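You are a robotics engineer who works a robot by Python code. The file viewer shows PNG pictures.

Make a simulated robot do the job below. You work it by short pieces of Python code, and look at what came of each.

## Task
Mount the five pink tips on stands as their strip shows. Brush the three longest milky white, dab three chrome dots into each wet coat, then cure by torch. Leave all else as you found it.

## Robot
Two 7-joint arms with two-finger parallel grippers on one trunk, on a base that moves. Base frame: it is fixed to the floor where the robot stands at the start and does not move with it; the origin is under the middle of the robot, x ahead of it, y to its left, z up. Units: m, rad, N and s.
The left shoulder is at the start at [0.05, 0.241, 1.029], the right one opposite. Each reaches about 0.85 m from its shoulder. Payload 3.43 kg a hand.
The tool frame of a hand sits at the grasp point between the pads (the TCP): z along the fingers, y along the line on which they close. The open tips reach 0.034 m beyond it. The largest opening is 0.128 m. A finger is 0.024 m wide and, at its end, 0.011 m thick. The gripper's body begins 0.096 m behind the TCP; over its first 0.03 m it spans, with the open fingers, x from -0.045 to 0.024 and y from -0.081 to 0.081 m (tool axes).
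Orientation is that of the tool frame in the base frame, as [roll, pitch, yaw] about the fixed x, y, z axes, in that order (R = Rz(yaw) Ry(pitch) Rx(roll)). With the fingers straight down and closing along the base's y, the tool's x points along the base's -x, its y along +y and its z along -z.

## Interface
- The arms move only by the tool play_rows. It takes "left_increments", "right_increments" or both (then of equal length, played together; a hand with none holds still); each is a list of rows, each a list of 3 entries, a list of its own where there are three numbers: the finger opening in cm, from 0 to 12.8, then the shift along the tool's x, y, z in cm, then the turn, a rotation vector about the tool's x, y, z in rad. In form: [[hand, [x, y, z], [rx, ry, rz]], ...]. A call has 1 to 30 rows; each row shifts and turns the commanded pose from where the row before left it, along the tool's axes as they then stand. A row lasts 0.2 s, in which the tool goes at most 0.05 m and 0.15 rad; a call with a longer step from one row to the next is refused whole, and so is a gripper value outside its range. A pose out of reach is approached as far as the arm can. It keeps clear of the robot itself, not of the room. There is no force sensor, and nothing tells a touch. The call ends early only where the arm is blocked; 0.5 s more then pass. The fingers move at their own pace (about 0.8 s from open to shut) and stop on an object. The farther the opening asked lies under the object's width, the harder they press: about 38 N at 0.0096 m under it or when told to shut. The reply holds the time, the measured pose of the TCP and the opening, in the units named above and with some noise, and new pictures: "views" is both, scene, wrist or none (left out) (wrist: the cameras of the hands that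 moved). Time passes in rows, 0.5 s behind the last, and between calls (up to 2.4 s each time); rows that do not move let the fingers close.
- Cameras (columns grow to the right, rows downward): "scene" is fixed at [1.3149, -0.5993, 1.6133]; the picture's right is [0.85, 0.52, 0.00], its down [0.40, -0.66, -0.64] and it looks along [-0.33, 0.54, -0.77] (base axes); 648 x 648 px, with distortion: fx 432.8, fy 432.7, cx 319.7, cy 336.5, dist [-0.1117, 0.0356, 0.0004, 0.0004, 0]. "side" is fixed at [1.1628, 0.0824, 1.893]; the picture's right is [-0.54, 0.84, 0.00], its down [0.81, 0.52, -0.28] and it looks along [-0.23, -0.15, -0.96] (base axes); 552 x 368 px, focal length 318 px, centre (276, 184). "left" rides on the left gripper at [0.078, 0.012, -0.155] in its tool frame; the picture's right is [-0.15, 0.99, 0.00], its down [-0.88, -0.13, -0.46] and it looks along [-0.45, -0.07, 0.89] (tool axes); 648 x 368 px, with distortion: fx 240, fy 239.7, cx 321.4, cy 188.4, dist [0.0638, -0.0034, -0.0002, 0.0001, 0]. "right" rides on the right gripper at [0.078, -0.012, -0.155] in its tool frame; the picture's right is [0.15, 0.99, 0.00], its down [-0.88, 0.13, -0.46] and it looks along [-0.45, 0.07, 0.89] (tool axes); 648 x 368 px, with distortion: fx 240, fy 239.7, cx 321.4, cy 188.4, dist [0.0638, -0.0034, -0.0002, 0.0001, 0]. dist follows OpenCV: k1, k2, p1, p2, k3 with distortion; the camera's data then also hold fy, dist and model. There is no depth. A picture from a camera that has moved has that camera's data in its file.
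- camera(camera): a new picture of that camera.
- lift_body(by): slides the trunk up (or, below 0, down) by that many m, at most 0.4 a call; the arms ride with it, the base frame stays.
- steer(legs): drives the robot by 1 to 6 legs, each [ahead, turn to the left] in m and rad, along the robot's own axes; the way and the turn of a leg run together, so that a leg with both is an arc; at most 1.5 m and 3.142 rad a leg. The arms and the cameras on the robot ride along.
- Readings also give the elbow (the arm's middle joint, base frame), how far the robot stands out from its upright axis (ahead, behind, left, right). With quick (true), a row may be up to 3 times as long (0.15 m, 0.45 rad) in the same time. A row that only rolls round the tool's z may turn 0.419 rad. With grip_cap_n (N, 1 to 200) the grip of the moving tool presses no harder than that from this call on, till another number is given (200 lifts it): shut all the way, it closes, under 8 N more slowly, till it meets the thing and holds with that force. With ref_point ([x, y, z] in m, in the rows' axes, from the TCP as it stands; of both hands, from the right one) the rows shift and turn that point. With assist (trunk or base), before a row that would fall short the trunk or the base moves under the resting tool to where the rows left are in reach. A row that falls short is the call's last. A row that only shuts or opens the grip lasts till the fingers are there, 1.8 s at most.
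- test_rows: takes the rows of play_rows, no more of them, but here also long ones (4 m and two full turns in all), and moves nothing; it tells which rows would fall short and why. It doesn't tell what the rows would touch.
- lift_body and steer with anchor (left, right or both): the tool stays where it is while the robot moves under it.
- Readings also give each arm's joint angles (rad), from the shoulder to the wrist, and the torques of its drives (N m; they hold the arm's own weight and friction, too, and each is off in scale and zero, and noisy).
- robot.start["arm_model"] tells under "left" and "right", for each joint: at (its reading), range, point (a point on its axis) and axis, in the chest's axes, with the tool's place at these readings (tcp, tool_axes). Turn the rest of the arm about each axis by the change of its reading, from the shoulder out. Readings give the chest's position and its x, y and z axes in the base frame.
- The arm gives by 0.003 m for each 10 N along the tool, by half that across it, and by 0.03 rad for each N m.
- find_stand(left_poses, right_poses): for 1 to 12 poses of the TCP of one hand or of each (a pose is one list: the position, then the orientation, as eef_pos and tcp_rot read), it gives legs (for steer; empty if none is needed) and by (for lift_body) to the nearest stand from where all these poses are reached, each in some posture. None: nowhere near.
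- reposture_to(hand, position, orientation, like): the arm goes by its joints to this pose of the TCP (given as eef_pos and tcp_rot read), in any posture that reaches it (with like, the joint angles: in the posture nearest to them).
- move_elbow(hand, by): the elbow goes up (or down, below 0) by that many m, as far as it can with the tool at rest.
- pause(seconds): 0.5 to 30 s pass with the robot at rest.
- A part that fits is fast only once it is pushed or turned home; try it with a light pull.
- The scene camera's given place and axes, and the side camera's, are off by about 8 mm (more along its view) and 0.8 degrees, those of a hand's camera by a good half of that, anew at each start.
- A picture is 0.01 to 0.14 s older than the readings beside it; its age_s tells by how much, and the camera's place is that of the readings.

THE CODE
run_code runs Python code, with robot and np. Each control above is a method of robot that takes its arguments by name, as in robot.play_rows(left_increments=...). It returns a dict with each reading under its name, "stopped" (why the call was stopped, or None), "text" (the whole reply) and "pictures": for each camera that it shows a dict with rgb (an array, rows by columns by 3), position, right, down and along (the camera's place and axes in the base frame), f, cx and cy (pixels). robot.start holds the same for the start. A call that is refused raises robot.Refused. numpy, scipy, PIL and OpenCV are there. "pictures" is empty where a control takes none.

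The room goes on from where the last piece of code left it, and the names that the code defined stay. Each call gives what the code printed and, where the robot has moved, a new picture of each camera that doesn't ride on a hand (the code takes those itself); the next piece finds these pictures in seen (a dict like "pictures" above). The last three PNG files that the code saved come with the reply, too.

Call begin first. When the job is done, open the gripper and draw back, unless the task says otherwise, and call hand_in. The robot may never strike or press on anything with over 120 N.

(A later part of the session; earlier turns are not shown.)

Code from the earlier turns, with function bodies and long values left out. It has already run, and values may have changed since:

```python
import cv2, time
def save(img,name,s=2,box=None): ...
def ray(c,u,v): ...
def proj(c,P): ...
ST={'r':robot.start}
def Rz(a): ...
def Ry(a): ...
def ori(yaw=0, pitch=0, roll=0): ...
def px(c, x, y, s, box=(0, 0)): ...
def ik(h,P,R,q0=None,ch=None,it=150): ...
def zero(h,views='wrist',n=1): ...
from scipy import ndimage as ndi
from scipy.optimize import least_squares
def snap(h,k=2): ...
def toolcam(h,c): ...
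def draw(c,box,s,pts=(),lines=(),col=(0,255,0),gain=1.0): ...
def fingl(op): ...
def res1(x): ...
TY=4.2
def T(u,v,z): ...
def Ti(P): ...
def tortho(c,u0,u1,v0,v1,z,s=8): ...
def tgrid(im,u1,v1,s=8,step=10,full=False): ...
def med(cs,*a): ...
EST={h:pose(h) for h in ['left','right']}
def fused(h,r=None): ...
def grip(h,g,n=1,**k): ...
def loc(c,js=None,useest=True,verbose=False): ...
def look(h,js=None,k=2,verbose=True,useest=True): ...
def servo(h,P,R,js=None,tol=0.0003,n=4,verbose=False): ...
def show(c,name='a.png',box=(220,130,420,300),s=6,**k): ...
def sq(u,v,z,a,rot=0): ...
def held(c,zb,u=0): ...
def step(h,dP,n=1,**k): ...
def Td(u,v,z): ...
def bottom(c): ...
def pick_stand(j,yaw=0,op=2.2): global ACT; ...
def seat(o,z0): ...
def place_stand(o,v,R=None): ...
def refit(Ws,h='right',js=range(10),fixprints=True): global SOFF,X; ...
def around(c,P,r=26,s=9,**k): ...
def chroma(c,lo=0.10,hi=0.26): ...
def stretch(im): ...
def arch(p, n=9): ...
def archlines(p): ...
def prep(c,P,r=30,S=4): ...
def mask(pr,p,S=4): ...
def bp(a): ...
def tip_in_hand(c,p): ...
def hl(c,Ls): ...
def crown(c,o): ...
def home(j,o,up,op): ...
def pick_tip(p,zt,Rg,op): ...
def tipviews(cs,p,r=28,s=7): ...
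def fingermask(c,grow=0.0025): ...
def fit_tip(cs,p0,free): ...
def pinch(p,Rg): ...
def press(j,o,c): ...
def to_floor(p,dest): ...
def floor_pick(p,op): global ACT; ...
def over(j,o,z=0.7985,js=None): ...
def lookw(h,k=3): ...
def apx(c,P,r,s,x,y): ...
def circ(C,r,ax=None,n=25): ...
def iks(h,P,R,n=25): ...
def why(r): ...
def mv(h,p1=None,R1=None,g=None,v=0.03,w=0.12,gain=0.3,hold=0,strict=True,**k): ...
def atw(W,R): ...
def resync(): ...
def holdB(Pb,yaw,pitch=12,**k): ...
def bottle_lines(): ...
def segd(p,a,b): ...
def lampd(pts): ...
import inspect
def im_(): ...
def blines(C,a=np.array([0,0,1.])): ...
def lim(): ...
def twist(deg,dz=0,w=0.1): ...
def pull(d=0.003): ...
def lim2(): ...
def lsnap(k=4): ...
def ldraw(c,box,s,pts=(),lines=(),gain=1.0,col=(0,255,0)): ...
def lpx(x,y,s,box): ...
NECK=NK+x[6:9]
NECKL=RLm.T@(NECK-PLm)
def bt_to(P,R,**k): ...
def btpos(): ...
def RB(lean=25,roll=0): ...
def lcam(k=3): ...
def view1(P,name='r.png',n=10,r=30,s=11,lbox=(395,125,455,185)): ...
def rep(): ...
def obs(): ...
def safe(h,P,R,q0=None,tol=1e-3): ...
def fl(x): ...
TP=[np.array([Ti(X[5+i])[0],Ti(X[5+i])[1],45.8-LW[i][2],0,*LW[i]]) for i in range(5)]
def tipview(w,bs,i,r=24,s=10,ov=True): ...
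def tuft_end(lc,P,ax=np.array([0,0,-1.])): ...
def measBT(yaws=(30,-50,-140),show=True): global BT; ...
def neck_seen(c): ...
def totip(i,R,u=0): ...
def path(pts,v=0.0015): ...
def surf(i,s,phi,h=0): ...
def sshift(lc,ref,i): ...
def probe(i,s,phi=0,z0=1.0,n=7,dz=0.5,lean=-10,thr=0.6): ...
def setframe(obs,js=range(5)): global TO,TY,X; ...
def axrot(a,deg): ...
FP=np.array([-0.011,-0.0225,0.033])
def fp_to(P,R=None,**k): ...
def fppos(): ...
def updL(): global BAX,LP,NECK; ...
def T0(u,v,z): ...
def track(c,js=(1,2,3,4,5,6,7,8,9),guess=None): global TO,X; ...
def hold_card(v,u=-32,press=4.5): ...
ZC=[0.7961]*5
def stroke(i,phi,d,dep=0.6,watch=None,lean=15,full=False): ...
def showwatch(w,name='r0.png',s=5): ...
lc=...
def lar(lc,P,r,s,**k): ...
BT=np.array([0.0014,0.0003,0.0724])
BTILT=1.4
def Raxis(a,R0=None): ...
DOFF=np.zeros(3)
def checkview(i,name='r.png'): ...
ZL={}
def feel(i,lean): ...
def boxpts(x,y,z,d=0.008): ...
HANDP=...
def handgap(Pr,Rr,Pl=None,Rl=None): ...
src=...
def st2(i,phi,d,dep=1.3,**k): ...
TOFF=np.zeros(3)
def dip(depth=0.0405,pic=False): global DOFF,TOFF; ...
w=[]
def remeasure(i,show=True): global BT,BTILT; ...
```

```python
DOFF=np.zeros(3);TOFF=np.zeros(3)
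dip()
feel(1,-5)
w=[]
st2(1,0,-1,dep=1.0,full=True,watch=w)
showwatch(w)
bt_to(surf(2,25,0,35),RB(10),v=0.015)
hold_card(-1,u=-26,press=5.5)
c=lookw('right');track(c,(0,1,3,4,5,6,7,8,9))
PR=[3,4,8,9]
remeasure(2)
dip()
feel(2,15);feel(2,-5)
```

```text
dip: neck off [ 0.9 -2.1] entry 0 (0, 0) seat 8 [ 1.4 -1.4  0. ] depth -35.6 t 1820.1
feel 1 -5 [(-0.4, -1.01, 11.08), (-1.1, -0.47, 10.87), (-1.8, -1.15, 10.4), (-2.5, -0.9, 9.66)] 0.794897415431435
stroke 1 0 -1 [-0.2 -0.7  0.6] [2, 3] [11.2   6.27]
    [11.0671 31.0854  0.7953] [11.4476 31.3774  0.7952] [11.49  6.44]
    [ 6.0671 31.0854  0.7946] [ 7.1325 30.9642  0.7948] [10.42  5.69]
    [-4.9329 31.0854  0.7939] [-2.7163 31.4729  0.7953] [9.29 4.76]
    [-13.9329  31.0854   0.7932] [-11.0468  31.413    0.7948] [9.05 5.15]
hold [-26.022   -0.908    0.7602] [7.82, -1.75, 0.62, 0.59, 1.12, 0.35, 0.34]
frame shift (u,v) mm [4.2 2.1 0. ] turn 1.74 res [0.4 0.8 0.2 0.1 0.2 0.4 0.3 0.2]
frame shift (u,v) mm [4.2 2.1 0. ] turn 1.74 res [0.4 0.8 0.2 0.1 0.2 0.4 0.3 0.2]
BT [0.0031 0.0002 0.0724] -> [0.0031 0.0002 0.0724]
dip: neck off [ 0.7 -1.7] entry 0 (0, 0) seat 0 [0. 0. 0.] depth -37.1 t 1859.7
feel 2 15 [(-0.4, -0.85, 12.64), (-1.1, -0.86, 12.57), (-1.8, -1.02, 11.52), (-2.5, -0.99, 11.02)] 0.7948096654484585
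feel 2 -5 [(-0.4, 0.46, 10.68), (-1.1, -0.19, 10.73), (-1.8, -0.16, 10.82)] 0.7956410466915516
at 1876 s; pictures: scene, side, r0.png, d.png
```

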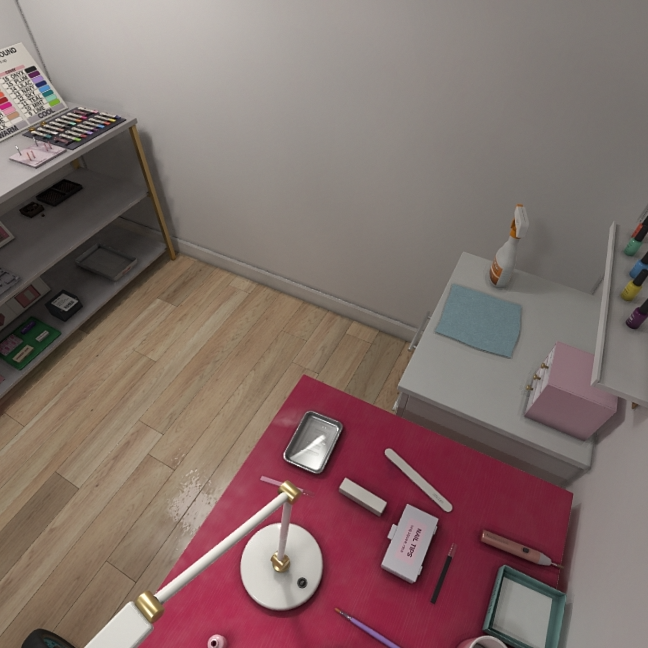

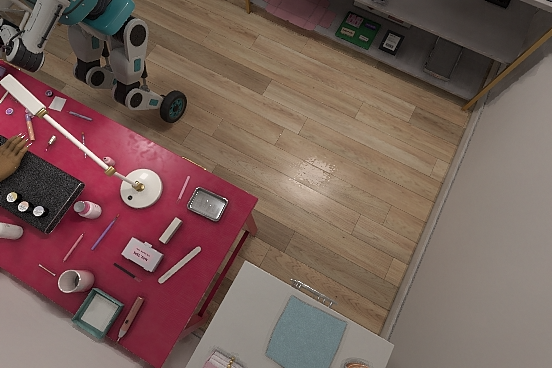

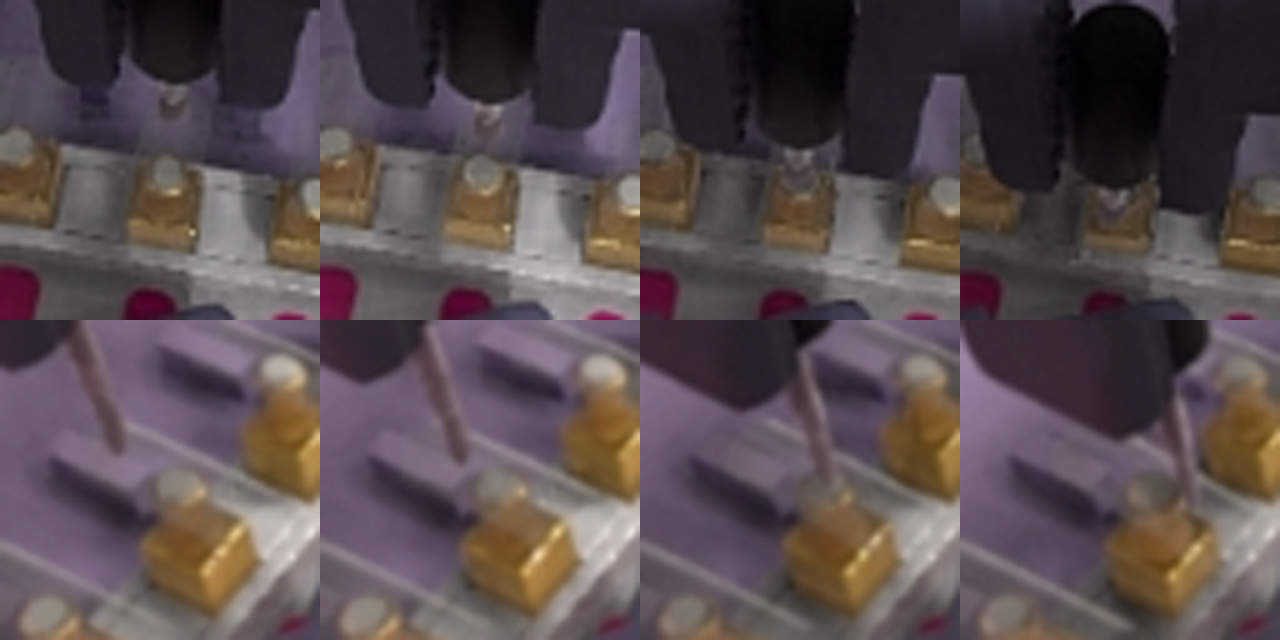

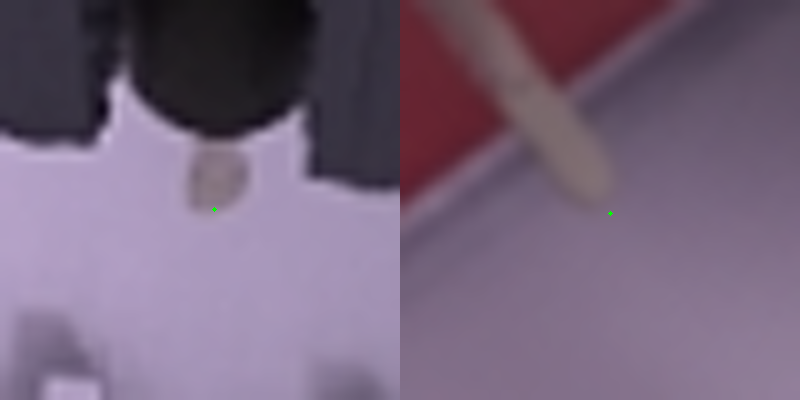

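```python
src=inspect.getsource(dip).replace("o=DOFF+R@np.array([*offs[k],0])*0.001;path([n+o-a*0.0378]*2,0.003);k+=1","o2=DOFF+R@np.array([*offs[k],0])*0.001;path([n+o-a*0.033,n+o2-a*0.033,n+o2-a*0.033,n+o2-a*0.0378],0.003);o=o2;k+=1").replace("offs=[(1,0),(0,1),(-1,0),(0,-1),(1.4,1.4),(-1.4,1.4),(-1.4,-1.4),(1.4,-1.4)]","offs=[(1.2,0),(-1.2,0),(0,1.2),(0,-1.2),(1.2,1.2),(-1.2,1.2),(-1.2,-1.2),(1.2,-1.2)]").replace("if ok: DOFF=0.5*DOFF+0.5*o;path([n+o-a*depth]*4,0.002)","if ok: DOFF=0.3*DOFF+0.7*o;path([n+o-a*depth]*4,0.002)")
exec(src)
ZL[(2,-5)]=0.7949
dip()
w=[]
st2(2,0,1,dep=1.2,watch=w);st2(2,0,-1,dep=0.9,watch=w)
showwatch(w,'r0.png')
dip()
w=[]
st2(2,22,1,dep=1.2);st2(2,-22,1,dep=1.2);st2(2,-22,-1,dep=1.0,watch=w);st2(2,22,-1,dep=0.7,watch=w)
showwatch(w,'r1.png')
checkview(2);
```

```text
dip: neck off [ 0.5 -1.9] entry 0 (0, 0) seat 1 [ 1.2 -0.  -0. ] depth -39.9 t 1885.2
stroke 2 0 1 [-0.4 -1.  -0.4] [3] [13.04  6.22]
    [8.5265 1.6073 0.7936] [8.0794 2.0129 0.7946] [12.73  5.81]
    [16.0265  1.6073  0.793 ] [15.0826  1.9018  0.794 ] [13.1   6.17]
stroke 2 0 -1 [ 1.6  0.1 -0. ] [3, 8] [11.26  6.25]
    [-5.4735  1.6073  0.794 ] [-7.3531  1.7147  0.7946] [10.41  6.33]
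    [-12.9735   1.6073   0.7934] [-14.4853   1.6447   0.7936] [9.56 5.81]
dip: neck off [-0.1 -1.9] entry 0 (0, 0) seat 0 [ 0.8 -0.  -0. ] depth -41.3 t 1914.4
stroke 2 22 1 [ 1.2 -1.9 -1. ] [3, 4] [13.34  5.91]
stroke 2 -22 1 [-0.7  0.7  0.5] [3, 8, 9] [12.8   6.52]
stroke 2 -22 -1 [ 0.2 -0.   0. ] [3, 8, 9] [10.34  6.55]
    [-5.4735 -1.044   0.7934] [-4.1702 -0.8212  0.7942] [8.07 4.82]
    [-12.9735  -1.044    0.7928] [-13.8999  -0.5466   0.7929] [9.13 6.2 ]
stroke 2 22 -1 [-0.8  0.8 -0.1] [3, 8, 9] [10.31  6.45]
    [-5.4735  4.5152  0.794 ] [-5.3194  4.7573  0.795 ] [9.69 5.63]
    [-12.9735   4.5152   0.7934] [-13.3172   4.1489   0.7937] [9.07 5.53]
frame shift (u,v) mm [3.6 2.2 0. ] turn 1.89 res [0.3 0.2 0.2 0.4 0.3 0.1]
frame shift (u,v) mm [3.6 2.2 0. ] turn 1.89 res [0.3 0.2 0.2 0.4 0.3 0.1]
at 1952 s; pictures: scene, side, r0.png, r1.png, r.png
```

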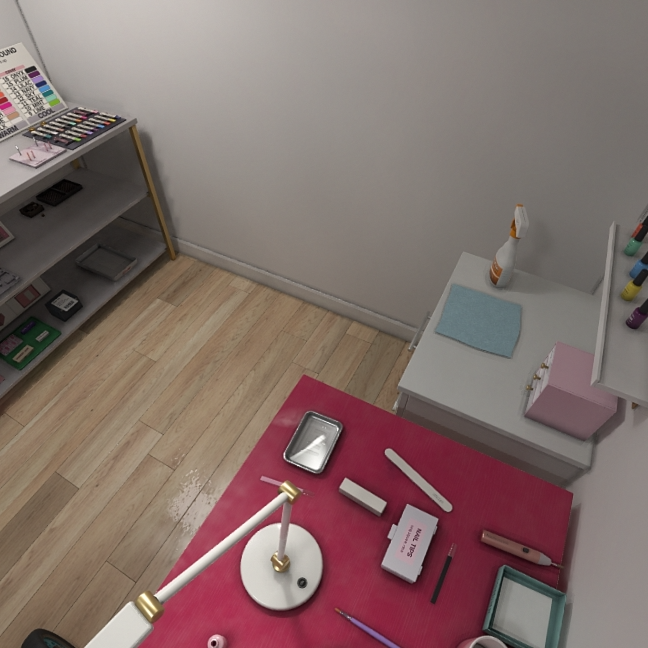

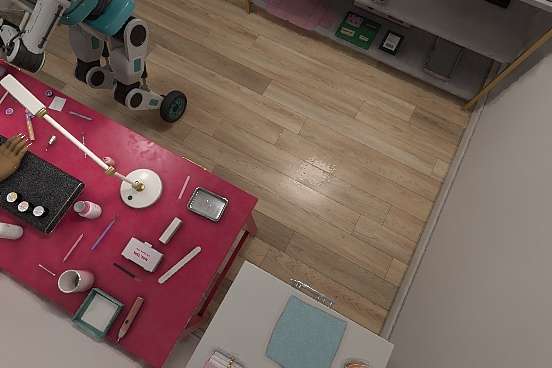

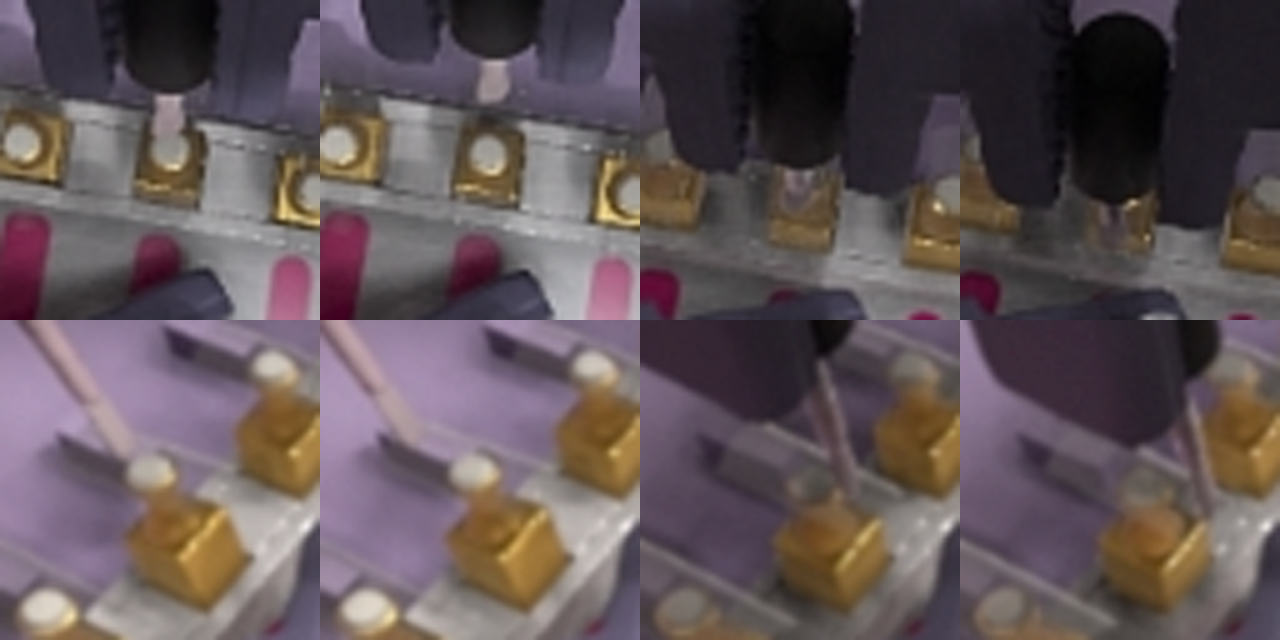

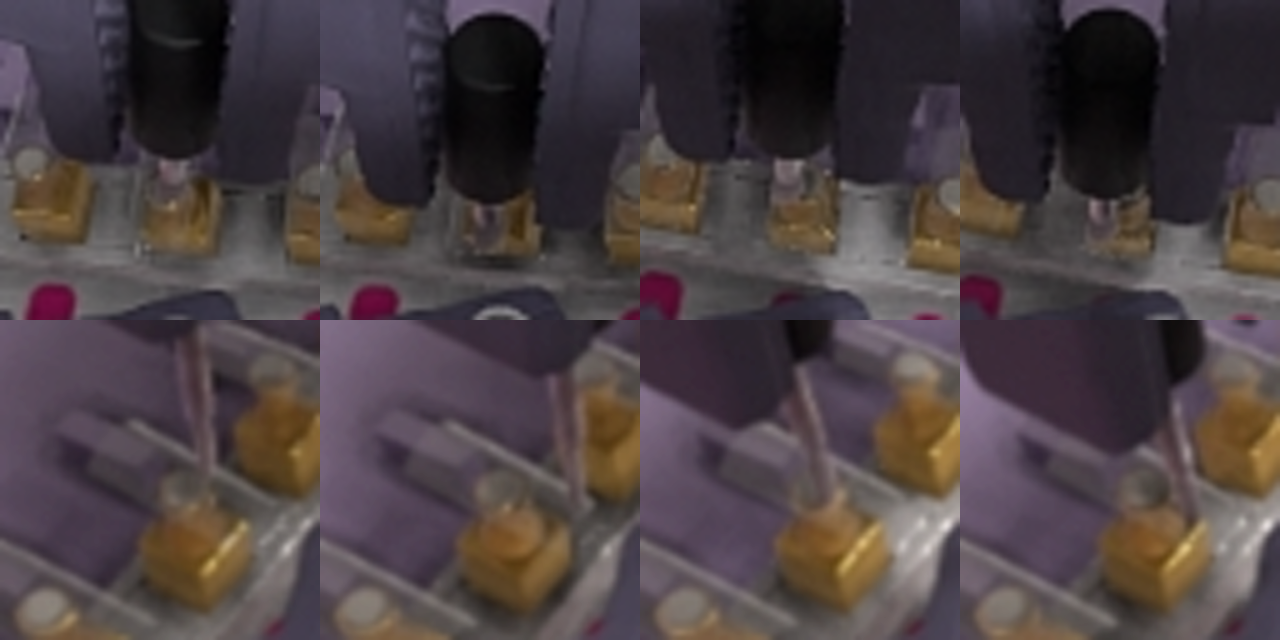

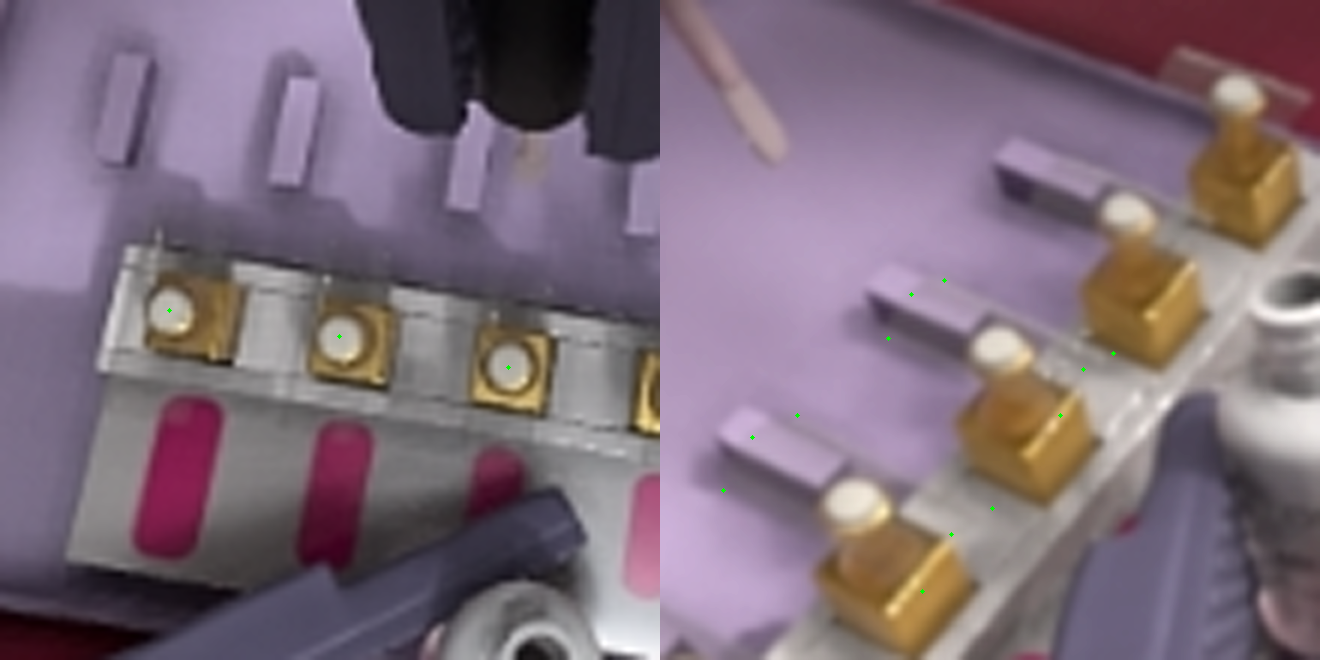

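```python
src=inspect.getsource(stroke) if False else None
def stroke(i,phi,d,dep=0.6,watch=None,lean=15,full=False,roll=None,s0=-2.5,over=4.0):
    L=TP[i][4];R=RB(lean,-phi/2 if roll is None else roll)@Ry(-BTILT);assert handgap(surf(i,d*(L/2+over),phi)-R@BT,R)>0.015
    if full: s0=-(L/2-3)
    if btpos()[2]<0.7975: raise RuntimeError('too low')
    st_=surf(i,s0*d,phi,3.0)+[0,0,0.002]
    if btpos()[2]>0.815: bt_to(np.r_[st_[:2],0.826],R,v=0.025)
    elif abs(Ti(btpos())[1]-TP[i][1])>12: step('right',[0,0,0.806-btpos()[2]]);bt_to(np.r_[st_[:2],0.806],R,v=0.02)
    bt_to(st_,R,v=0.012,hold=1);c=look('right',PR,k=1,verbose=False)
    e0=(Rz(-TY)@(btpos()-st_)*1000).round(1)
    S=lambda s,up=0:surf(i,s*d,phi,-dep)+np.array([0,0,(up-0.08*max(0,s-7))/1000])
    if full: legs=[[surf(i,s0*d,phi,1.0),S(s0,-0.1),S(s0,-0.1),S(s0+4,0.6-0.11*(s0+4)-0.2)],[S(-4,0.7)],[S(3,0.1),S(7)],[S(L/2)]]
    elif s0>5: legs=[[surf(i,s0*d,phi,1.0),S(s0+0.5)],[S(L/2)]]
    else: legs=[[surf(i,s0*d,phi,1.0),S(s0+0.3),S(2,0.3),S(7)],[S(L/2)]]
    end=[S(L/2+over),surf(i,(L/2+over+0.5)*d,phi,2.5)+[0,0,0.001],surf(i,(L/2+over+0.5)*d,phi,2.5)+[0,0,0.005]]
    print('stroke',i,phi,d,e0,c['nf'],c['tq'][[0,2]])
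    if watch is not None:
        for l in legs:
            path(l);c=loc(snap('right',1),PR,False);lc=lcam(2);watch.append((c,lc,i));print('   ',Ti(btpos()).round(4),Ti(c['Pt']+c['Rt']@BT).round(4),c['tq'][[0,2]])
        path(end)
    else: path(sum(legs,[])+end)
remeasure(2)
PR=[0,3,4,5,8,9]
dip()
feel(2,15);ZL[(2,-5)]=ZL[(2,15)]-0.0001
w=[]
st2(2,40,1,dep=1.2,watch=w);st2(2,-40,1,dep=1.2);st2(2,-40,-1,dep=1.1);st2(2,40,-1,dep=0.6,watch=w)
showwatch(w,'r0.png')
dip()
w=[]
st2(2,0,-1,dep=1.0,full=True,watch=w)
showwatch(w,'r1.png')
```

```text
BT [0.0031 0.0002 0.0724] -> [0.0042 0.0002 0.0724]
dip: neck off [-0.3 -1.1] entry 0 (0, 0) seat 1 [ 2.  0. -0.] depth -40.8 t 1963.5
feel 2 15 [(-0.4, 0.1, 12.96), (-1.1, -0.37, 12.85), (-1.8, -0.36, 12.1)] 0.795442107916203
stroke 2 40 1 [0.4 1.8 0.3] [0, 3, 4, 5, 9] [12.85  5.96]
    [8.5265 6.0281 0.7926] [5.9609 6.1524 0.7935] [12.92  5.35]
    [16.0265  6.0281  0.792 ] [14.7466  4.5166  0.7923] [13.41  5.18]
stroke 2 -40 1 [-0.7 -1.3 -0.5] [0, 3, 5] [12.18  6.49]
stroke 2 -40 -1 [-0.8  0.6 -0.4] [3, 5, 8, 9] [9.   6.58]
Traceback (most recent call last):
  File "code177", line 27, in <module>
    st2(2,40,1,dep=1.2,watch=w);st2(2,-40,1,dep=1.2);st2(2,-40,-1,dep=1.1);st2(2,40,-1,dep=0.6,watch=w)
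                                                                           ~~~^^^^^^^^^^^^^^^^^^^^^^^^^
  File "code172", line 6, in st2
    stroke(i,phi,d,lean=lean,dep=dep,**k)
    ~~~~~~^^^^^^^^^^^^^^^^^^^^^^^^^^^^^^^
  File "code177", line 3, in stroke
    L=TP[i][4];R=RB(lean,-phi/2 if roll is None else roll)@Ry(-BTILT);assert handgap(surf(i,d*(L/2+over),phi)-R@BT,R)>0.015
                                                                             ^^^^^^^^^^^^^^^^^^^^^^^^^^^^^^^^^^^^^^^^^^^^^^
AssertionError
at 1998 s; pictures: scene, side, d.png
```

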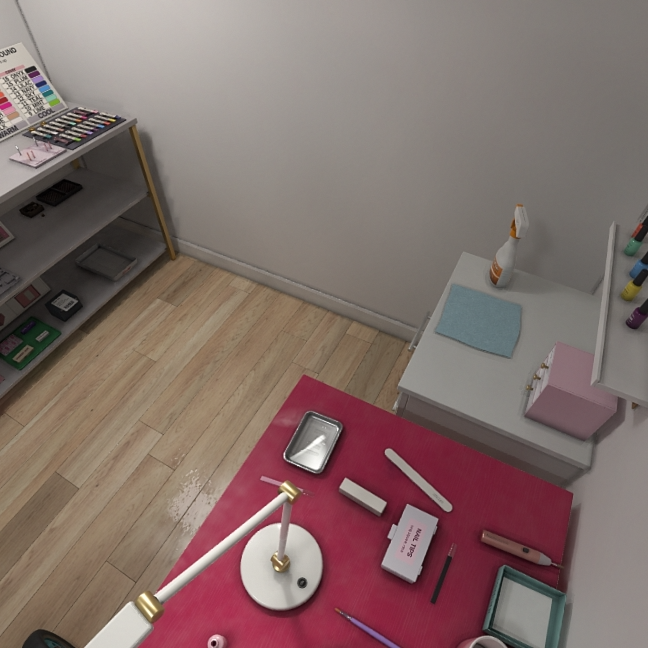

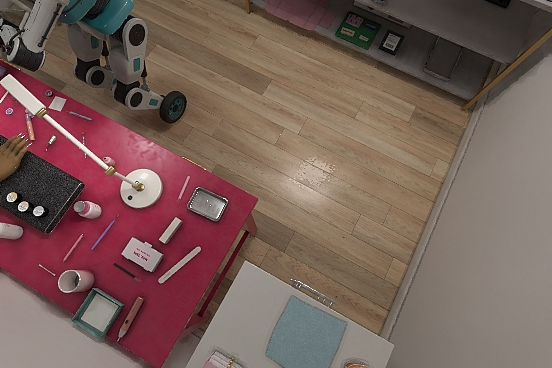

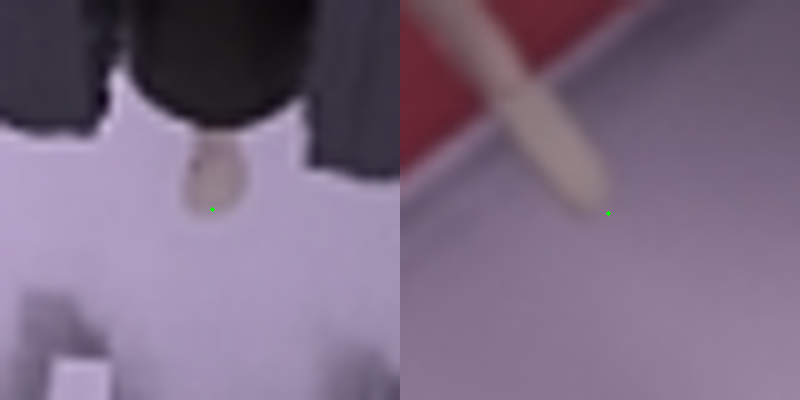

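```python
def st2(i,phi,d,dep=1.3,**k):
    lean=15 if d>0 else 2;ZC[i]=ZL[(i,15)]-(0.0002 if d<0 else 0)
    if d<0 and phi>0: k['roll']=0;dep-=0.7*phi/40
    stroke(i,phi,d,lean=lean,dep=dep,**k)
ZL[(2,15)]=0.7952
st2(2,40,-1,dep=0.7,watch=w)
showwatch(w,'r0.png')
dip()
w=[]
st2(2,0,-1,dep=1.0,full=True,watch=w)
showwatch(w,'r1.png')
checkview(2);
for i in (0,1,2): print([round(handgap(surf(i,-TP[i][4]/2-4,ph)-RB(l,r)@Ry(-BTILT)@BT,RB(l,r)@Ry(-BTILT)),3) for l,ph,r in ((2,25,0),(15,25,-12),(15,0,0),(15,-25,12))])
```

```text
stroke 2 40 -1 [ 0.6  0.2 -0.9] [3, 8, 9] [11.44  6.7 ]
    [-5.4735  6.7995  0.7931] [-4.8728  6.7233  0.7937] [10.14  5.75]
    [-12.9735   6.7995   0.7925] [-12.2383   7.3187   0.7938] [10.98  6.27]
dip: neck off [ 0.1 -1.5] entry 2 (0, 1) seat 7 [ 0.5 -1.2 -0. ] depth -37.8 t 2027.9
stroke 2 0 -1 [1.  0.2 0.6] [0, 3, 9] [11.52  6.47]
    [9.0265 1.6073 0.7952] [9.7801 1.6248 0.7953] [11.37  6.36]
    [5.5265 1.6073 0.7947] [6.1452 0.8787 0.7952] [10.81  6.41]
    [-5.4735  1.6073  0.794 ] [-5.2383  1.5311  0.7935] [11.31  6.48]
    [-12.9735   1.6073   0.7934] [-11.9835   0.9345   0.792 ] [10.81  6.45]
frame shift (u,v) mm [2.1 1.6 0. ] turn 1.82 res [0.6 0.3 0.5 0.5]
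frame shift (u,v) mm [1.8 1.6 0. ] turn 2.25 res [0.7 0.4 0.5 0.4 0.4]
[np.float64(0.011), np.float64(0.01), np.float64(0.021), np.float64(0.028)]
[np.float64(0.019), np.float64(0.029), np.float64(0.031), np.float64(0.033)]
[np.float64(0.026), np.float64(0.026), np.float64(0.033), np.float64(0.04)]
at 2045 s; pictures: scene, side, r0.png, r1.png, r.png
```

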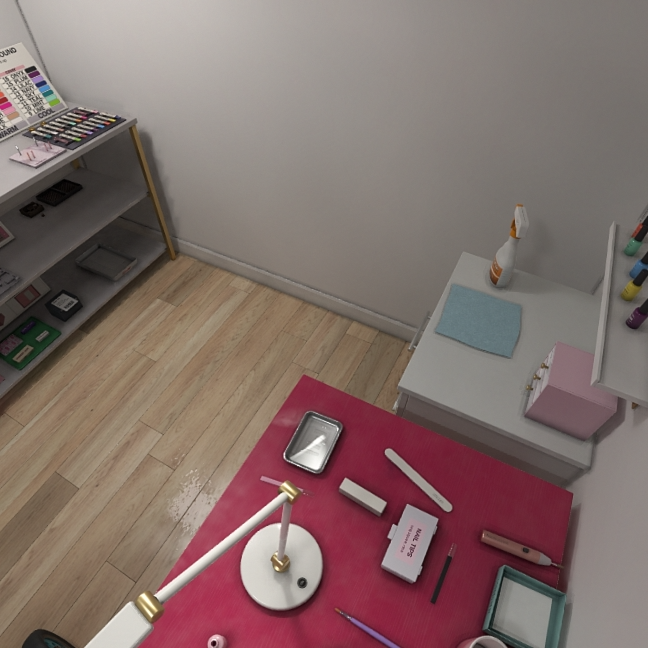

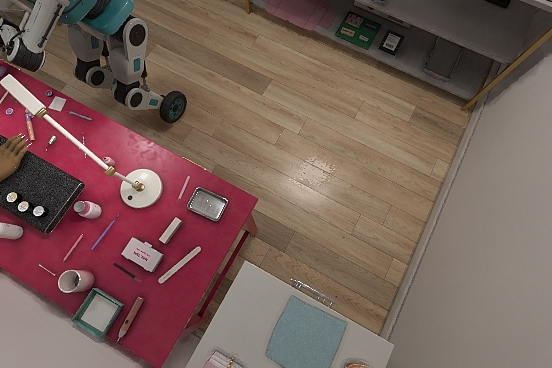

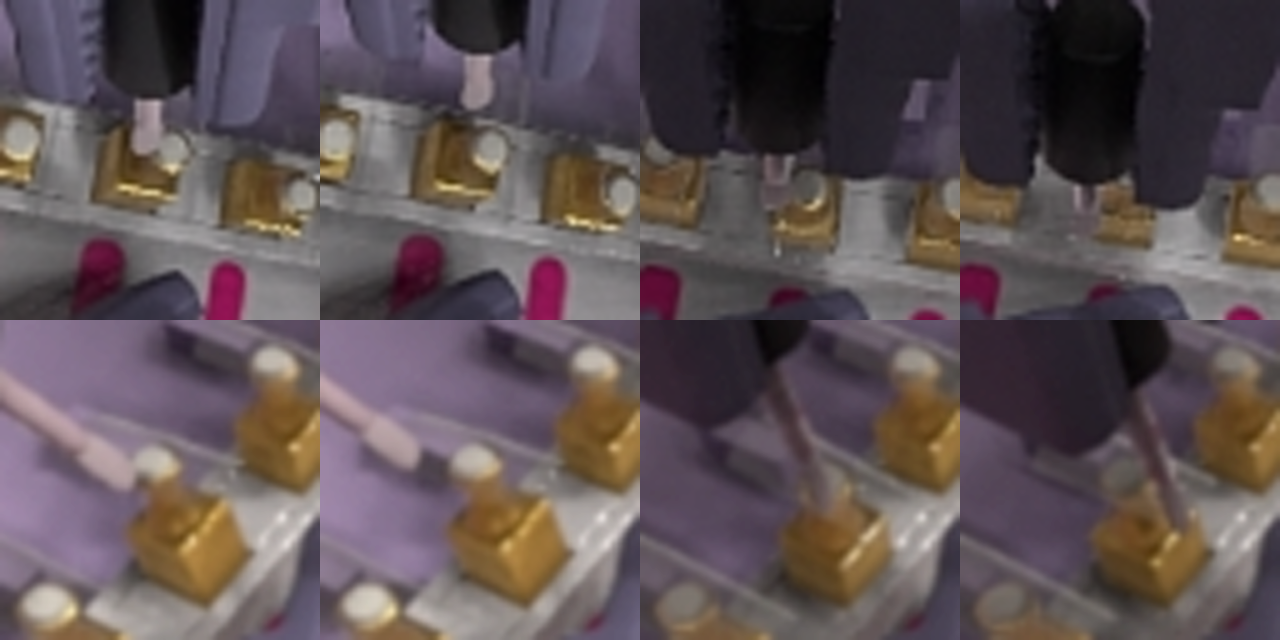

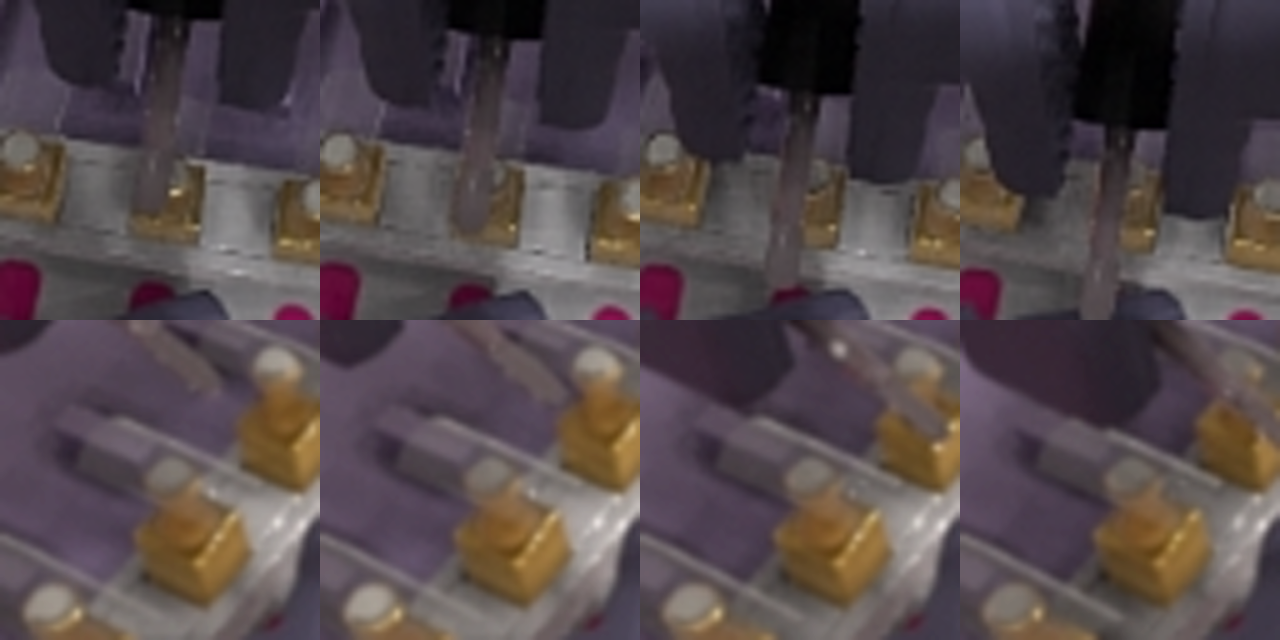

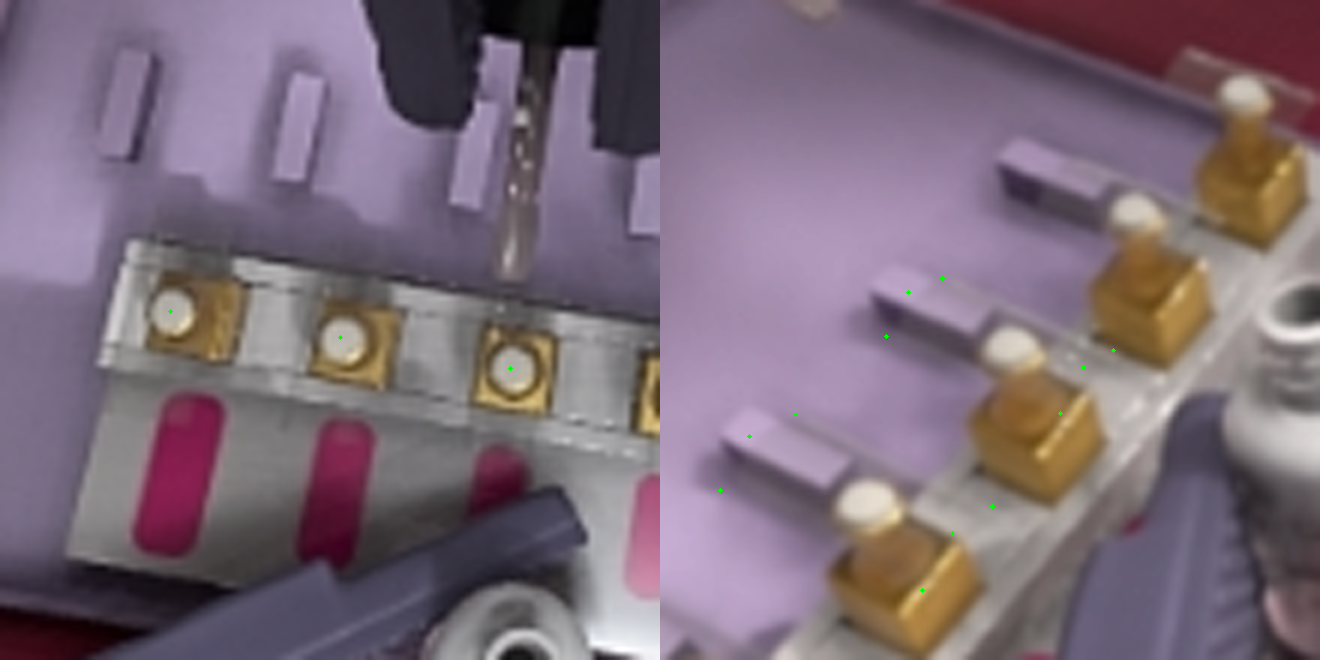

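```python
print(ST['r']['right_opening'],ST['r']['left_opening'])
P=T(75,-10,0.90);R=ori(TY,0)
mv('right',P,R,v=0.02,hold=1);c1=lookw('right');updL();l1=lcam(4)
mv('right',T(55,-25,0.885),ori(TY+25,5),v=0.02,hold=1);c2=lookw('right');l2=lcam(4)
BX=(285,130,365,290)
save(np.hstack([draw(c1,(290,160,360,280),7,gain=1.4),ldraw(l1,(150,0,310,140),6,gain=1.3)]),'a.png',1)
save(np.hstack([draw(c2,(290,160,360,280),7,gain=1.4),ldraw(l2,(180,0,340,140),6,gain=1.3)]),'b.png',1)
save(l2['rgb'],'c.png',2)
```

```text
0.0161 0.0244
at 2048 s; pictures: scene, side, a.png, b.png, c.png
```

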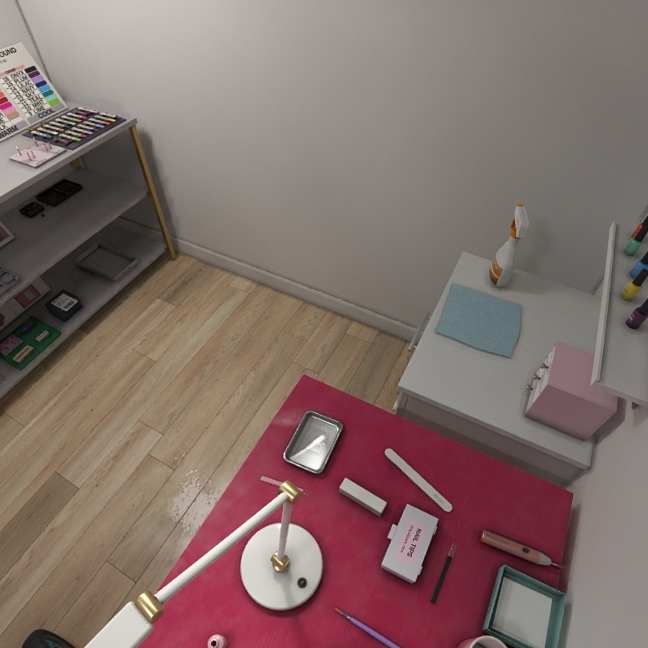

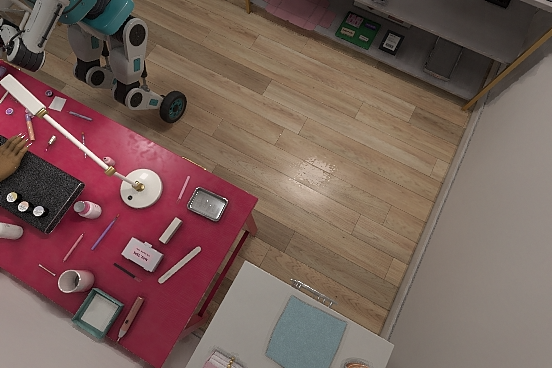

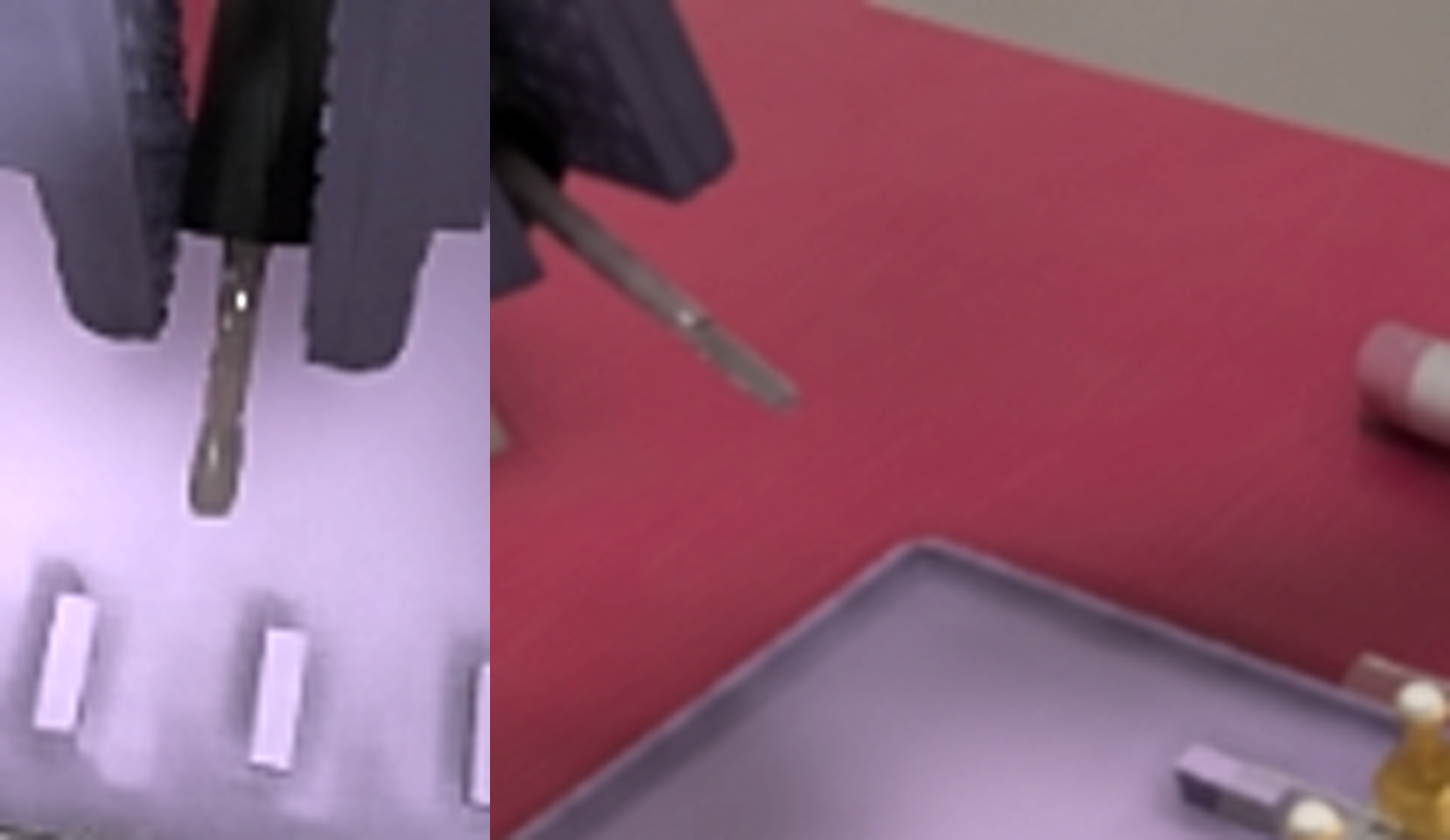

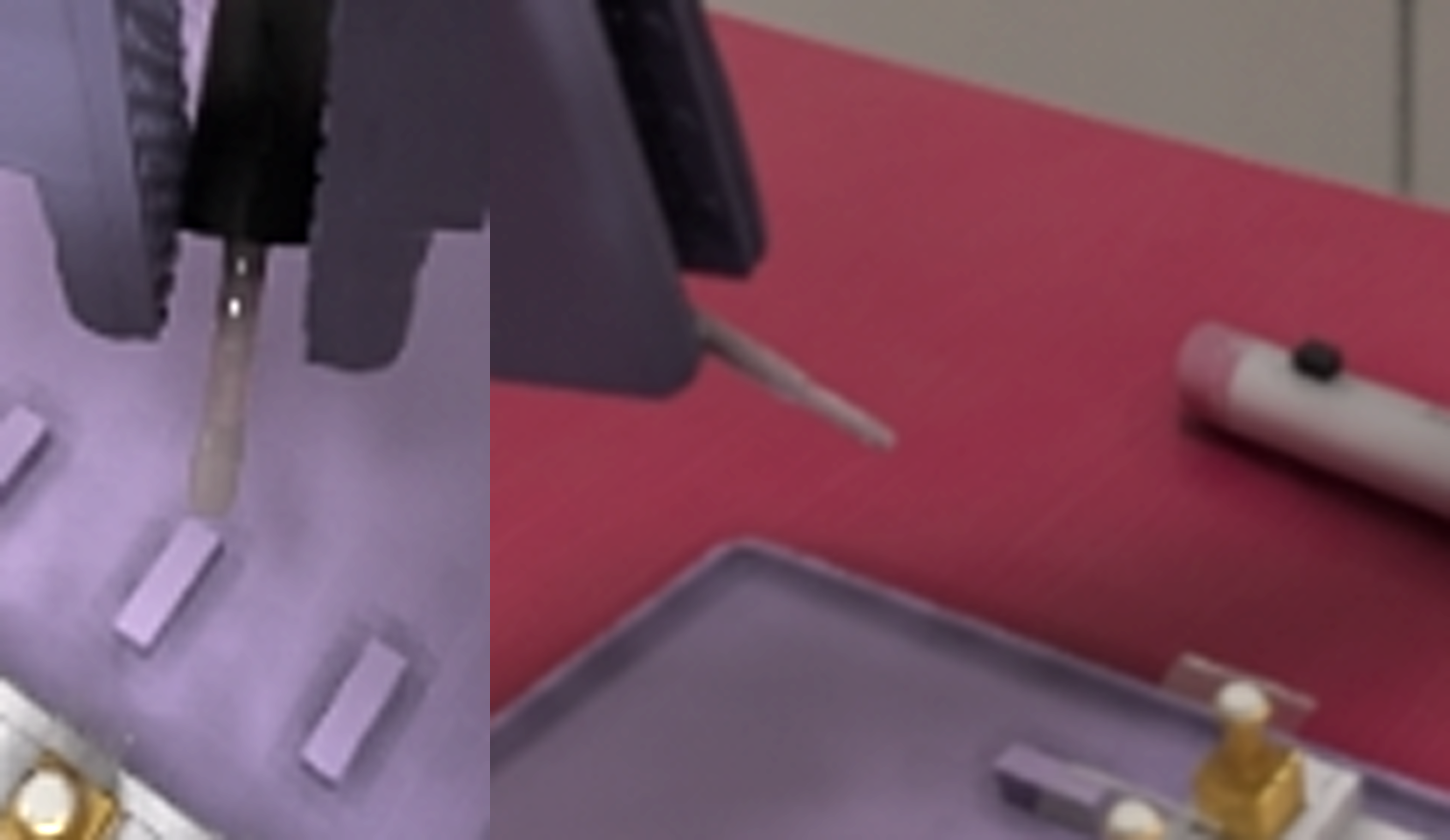

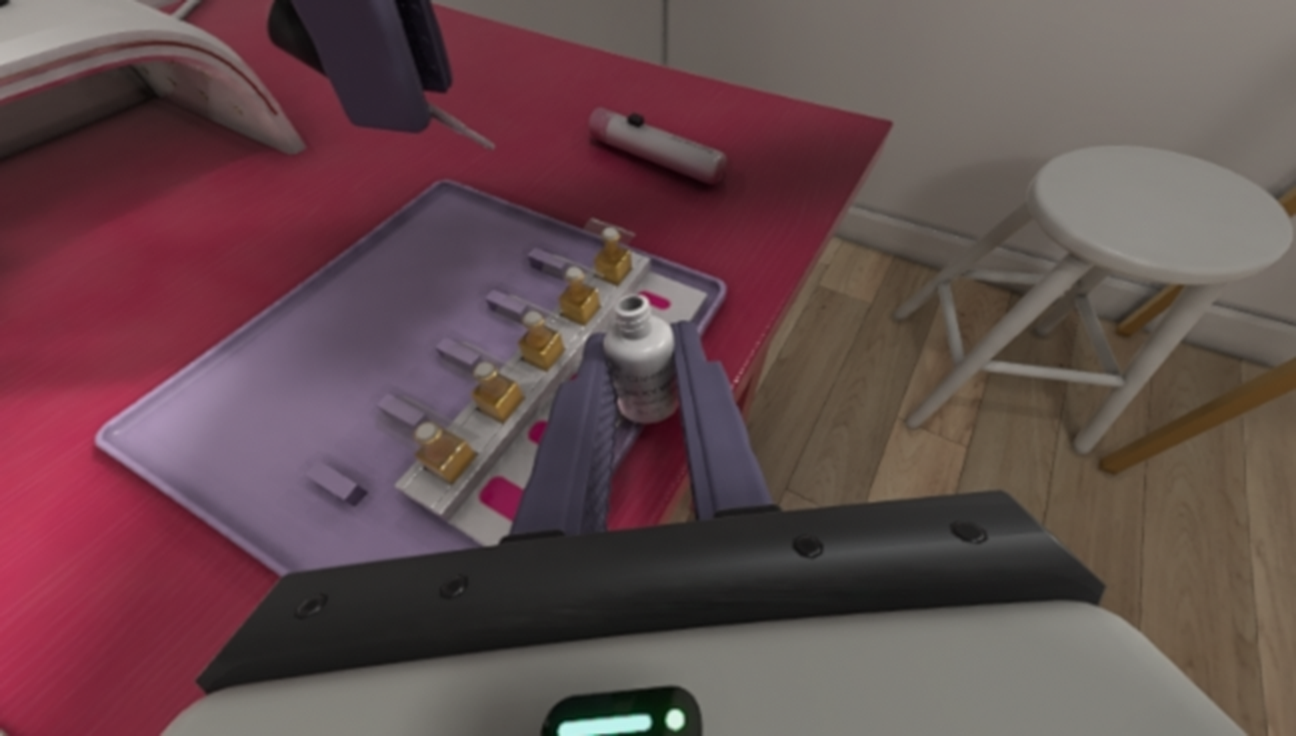

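```python
def toolpt(rpix,lobs,x0):
    tc=toolcam('right',c1)
    f=lambda x:np.concatenate([(proj(tc,x)-rpix)/0.3]+[(proj(lc,c['Pt']+c['Rt']@x)-uv)/1.0 for c,lc,uv in lobs])
    s=least_squares(f,x0,x_scale=0.001);print(s.x,s.fun.round(1));return s.x
bx=(290,160)
E1=toolpt(np.array(px(c1,211,516,7,bx)),[(c1,l1,lpx(305,404,6,(150,0))),(c2,l2,lpx(405,445,6,(180,0)))],np.array([0.04,0,0.04]))
E2=toolpt(np.array(px(c1,220,432,7,bx)),[(c1,l1,lpx(205,328,6,(150,0))),(c2,l2,lpx(313,392,6,(180,0)))],np.array([0.03,0,0.04]))
# stem direction from the left pictures: points on the stem's line
tc=toolcam('right',c1);o,d=ray(tc,*px(c1,246,238,7,bx))
def f(x):
    Q=o+d*x[0];out=[(np.linalg.norm(Q-E1)-0.0352)/0.001]
    for c,lc,a,b in [(c1,l1,lpx(305,404,6,(150,0)),lpx(20,170,6,(150,0))),(c2,l2,lpx(405,445,6,(180,0)),lpx(215,330,6,(180,0)))]:
        p=proj(lc,c['Pt']+c['Rt']@Q)-proj(lc,c['Pt']+c['Rt']@E1);t=np.array(b)-np.array(a);t/=np.linalg.norm(t);out.append((p[0]*t[1]-p[1]*t[0])/0.5)
    return out
s=least_squares(f,[0.19]);E3=o+d*s.x[0];AX=(E1-E3)/np.linalg.norm(E1-E3);print(E3,s.fun,np.linalg.norm(E1-E3),AX,np.degrees(np.arctan2(AX[0],AX[2])))
```

```text
[ 0.0284 -0.0001  0.0479] [-0.4 -0.7 -1.4  0.2 -0.9  0.1]
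[0.0194 0.0003 0.0417] [ 0.1  0.2  0.3  0.2  0.4 -0.3]
[-0.0014  0.0002  0.0303] [-0.5587 -0.0066 -0.0245] 0.03464130328003691 [ 0.861  -0.0083  0.5086] 59.43008318830019
at 2048 s; pictures: none, as the robot has not moved
```

```python
BT=E1.copy();BTILT=59.0
RL0=ori(-50,75,180)
for NKt in ([1.15,-1.25,0.93],[1.20,-1.27,0.93]):
    NKt=np.array(NKt);PLt=NKt-RL0@NECKL;q,e,_=ik('left',PLt,RL0);print('left',q.round(2),round(e,4))
    for yaw in (0,20,40,60,75,-120,-150,-180):
        R=ori(yaw,59);P=NKt-R@BT;q,e,pts=ik('right',P,R)
        low=(HANDP@R.T+P-[0,0,0.04])[:,2].min()
        print(yaw,q.round(2),round(e,4),'gap',round(handgap(P-[0,0,0.04],R,PLt,RL0),3),'low',round(low,3))
```

```text
left [ 1.37  0.6  -2.    2.15 -0.46 -0.72 -1.34] 0.0
0 [ 1.59  0.35 -1.72  2.43 -2.58  1.97 -1.17] 0.0 gap 0.001 low 0.91
20 [ 1.92  0.58 -2.03  2.48 -2.64  1.35 -1.26] 0.0235 gap 0.002 low 0.91
40 [ 1.29  1.06 -1.42  2.48 -2.53  0.92 -2.13] 0.012 gap 0.004 low 0.91
60 [ 1.21  1.19 -1.3   2.33 -1.88  0.59 -2.95] 0.0 gap 0.001 low 0.91
75 [ 2.21  0.91 -2.54  2.11 -2.83 -0.24 -1.89] 0.0227 gap 0.002 low 0.91
-120 [ 1.98 -0.37 -2.54  0.91 -0.69  1.98 -0.24] 0.0696 gap 0.002 low 0.91
-150 [ 1.9  -0.37  2.54  0.86  0.49  1.98 -0.38] 0.1617 gap 0.003 low 0.91
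-180 [ 0.75 -0.22 -0.09  1.88 -0.57  1.98 -2.97] 0.4204 gap 0.002 low 0.91
left [ 1.37  0.52 -1.94  1.96 -0.4  -0.6  -1.33] 0.0
0 [ 1.43  0.51 -1.58  2.35 -2.72  1.85 -1.44] 0.0 gap 0.001 low 0.91
20 [ 1.32  0.84 -1.45  2.45 -2.73  1.37 -1.79] 0.0 gap 0.002 low 0.91
40 [ 1.23  1.1  -1.33  2.36 -2.43  0.83 -2.29] 0.0 gap 0.004 low 0.91
60 [ 2.27  0.95 -2.54  2.16 -1.61  0.03 -2.97] 0.0081 gap 0.001 low 0.91
75 [ 2.17  0.86 -2.54  1.89 -2.83 -0.42 -1.88] 0.0231 gap 0.002 low 0.91
-120 [ 1.91 -0.37 -2.54  0.77 -0.83  1.98 -0.33] 0.0841 gap 0.002 low 0.91
-150 [ 1.73 -0.37  2.54  0.52  0.45  1.98 -0.39] 0.1793 gap 0.003 low 0.91
-180 [ 0.77 -0.21 -0.03  1.72 -0.48  1.98 -2.97] 0.4486 gap 0.002 low 0.91
at 2048 s; pictures: none, as the robot has not moved
```

```python
HANDF=HANDP.copy();HANDP=HANDF[HANDF[:,2]<-0.03]
NKt=np.array([1.245,-1.26,0.93]);PLt=NKt-RL0@NECKL;print(safe('left',PLt,RL0).round(2))
RI=ori(40,59);P=NKt-RI@BT
print(safe('right',P+[0,0,0.03],RI).round(2),safe('right',P-[0,0,0.035],RI).round(2),handgap(P-[0,0,0.035],RI,PLt,RL0))
# right hand aside first, then the left hand up
mv('right',[1.24,-1.47,0.99],ori(40,30),v=0.025)
P_,R_=EST['left'];step('left',[0,0,0.7595-(P_+R_@FP)[2]],3);step('left',[0,0,0.01],3);zero('left','none',1);EST['left']=fused('left')
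fp_to(T(-40,20,0.83),v=0.015)
mv('left',[1.15,-1.27,0.89],RL0,v=0.02,w=0.06);mv('left',PLt,RL0,v=0.02,hold=1);updL()
bt_to(NECK+[0,-0.08,0.04],RI,v=0.02);bt_to(NECK+[0,0,0.012],RI,v=0.012,hold=1)
c=lookw('right');lc=lcam(3)
save(np.hstack([around(c,NECK,35,9,pts=[btpos(),NECK],gain=1.2),lar(lc,NECK+[0,0,0.01],35,9,pts=[btpos(),NECK],gain=1.2)]),'d.png',1)
save(lc['rgb'],'l.png',1.5)
```

```text
[ 1.36  0.52 -1.88  1.81 -0.42 -0.44 -1.31]
[ 1.32  0.99 -1.3   2.2  -2.26  0.84 -2.41] [ 1.16  0.99 -1.35  2.17 -2.48  0.74 -2.35] 0.04267465252258278
  off target right [-15.4  13.3 -37.2] [0.022 0.159 0.058] ['right hand out of reach, approached as far as the arm can: row 4 (row 4: joint 7 at its end (1 is at the shoulder); short by 0.019 m and 0.087 rad)']
Traceback (most recent call last):
  File "code182", line 6, in <module>
    mv('right',[1.24,-1.47,0.99],ori(40,30),v=0.025)
    ~~^^^^^^^^^^^^^^^^^^^^^^^^^^^^^^^^^^^^^^^^^^^^^^
  File "code85", line 12, in mv
    if strict and (np.linalg.norm(e)>0.008 or np.linalg.norm(er)>0.05 or r.get('stopped')): raise RuntimeError('off target')
                                                                                            ^^^^^^^^^^^^^^^^^^^^^^^^^^^^^^^^
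RuntimeError: off target
at 2049 s; pictures: scene, side
```

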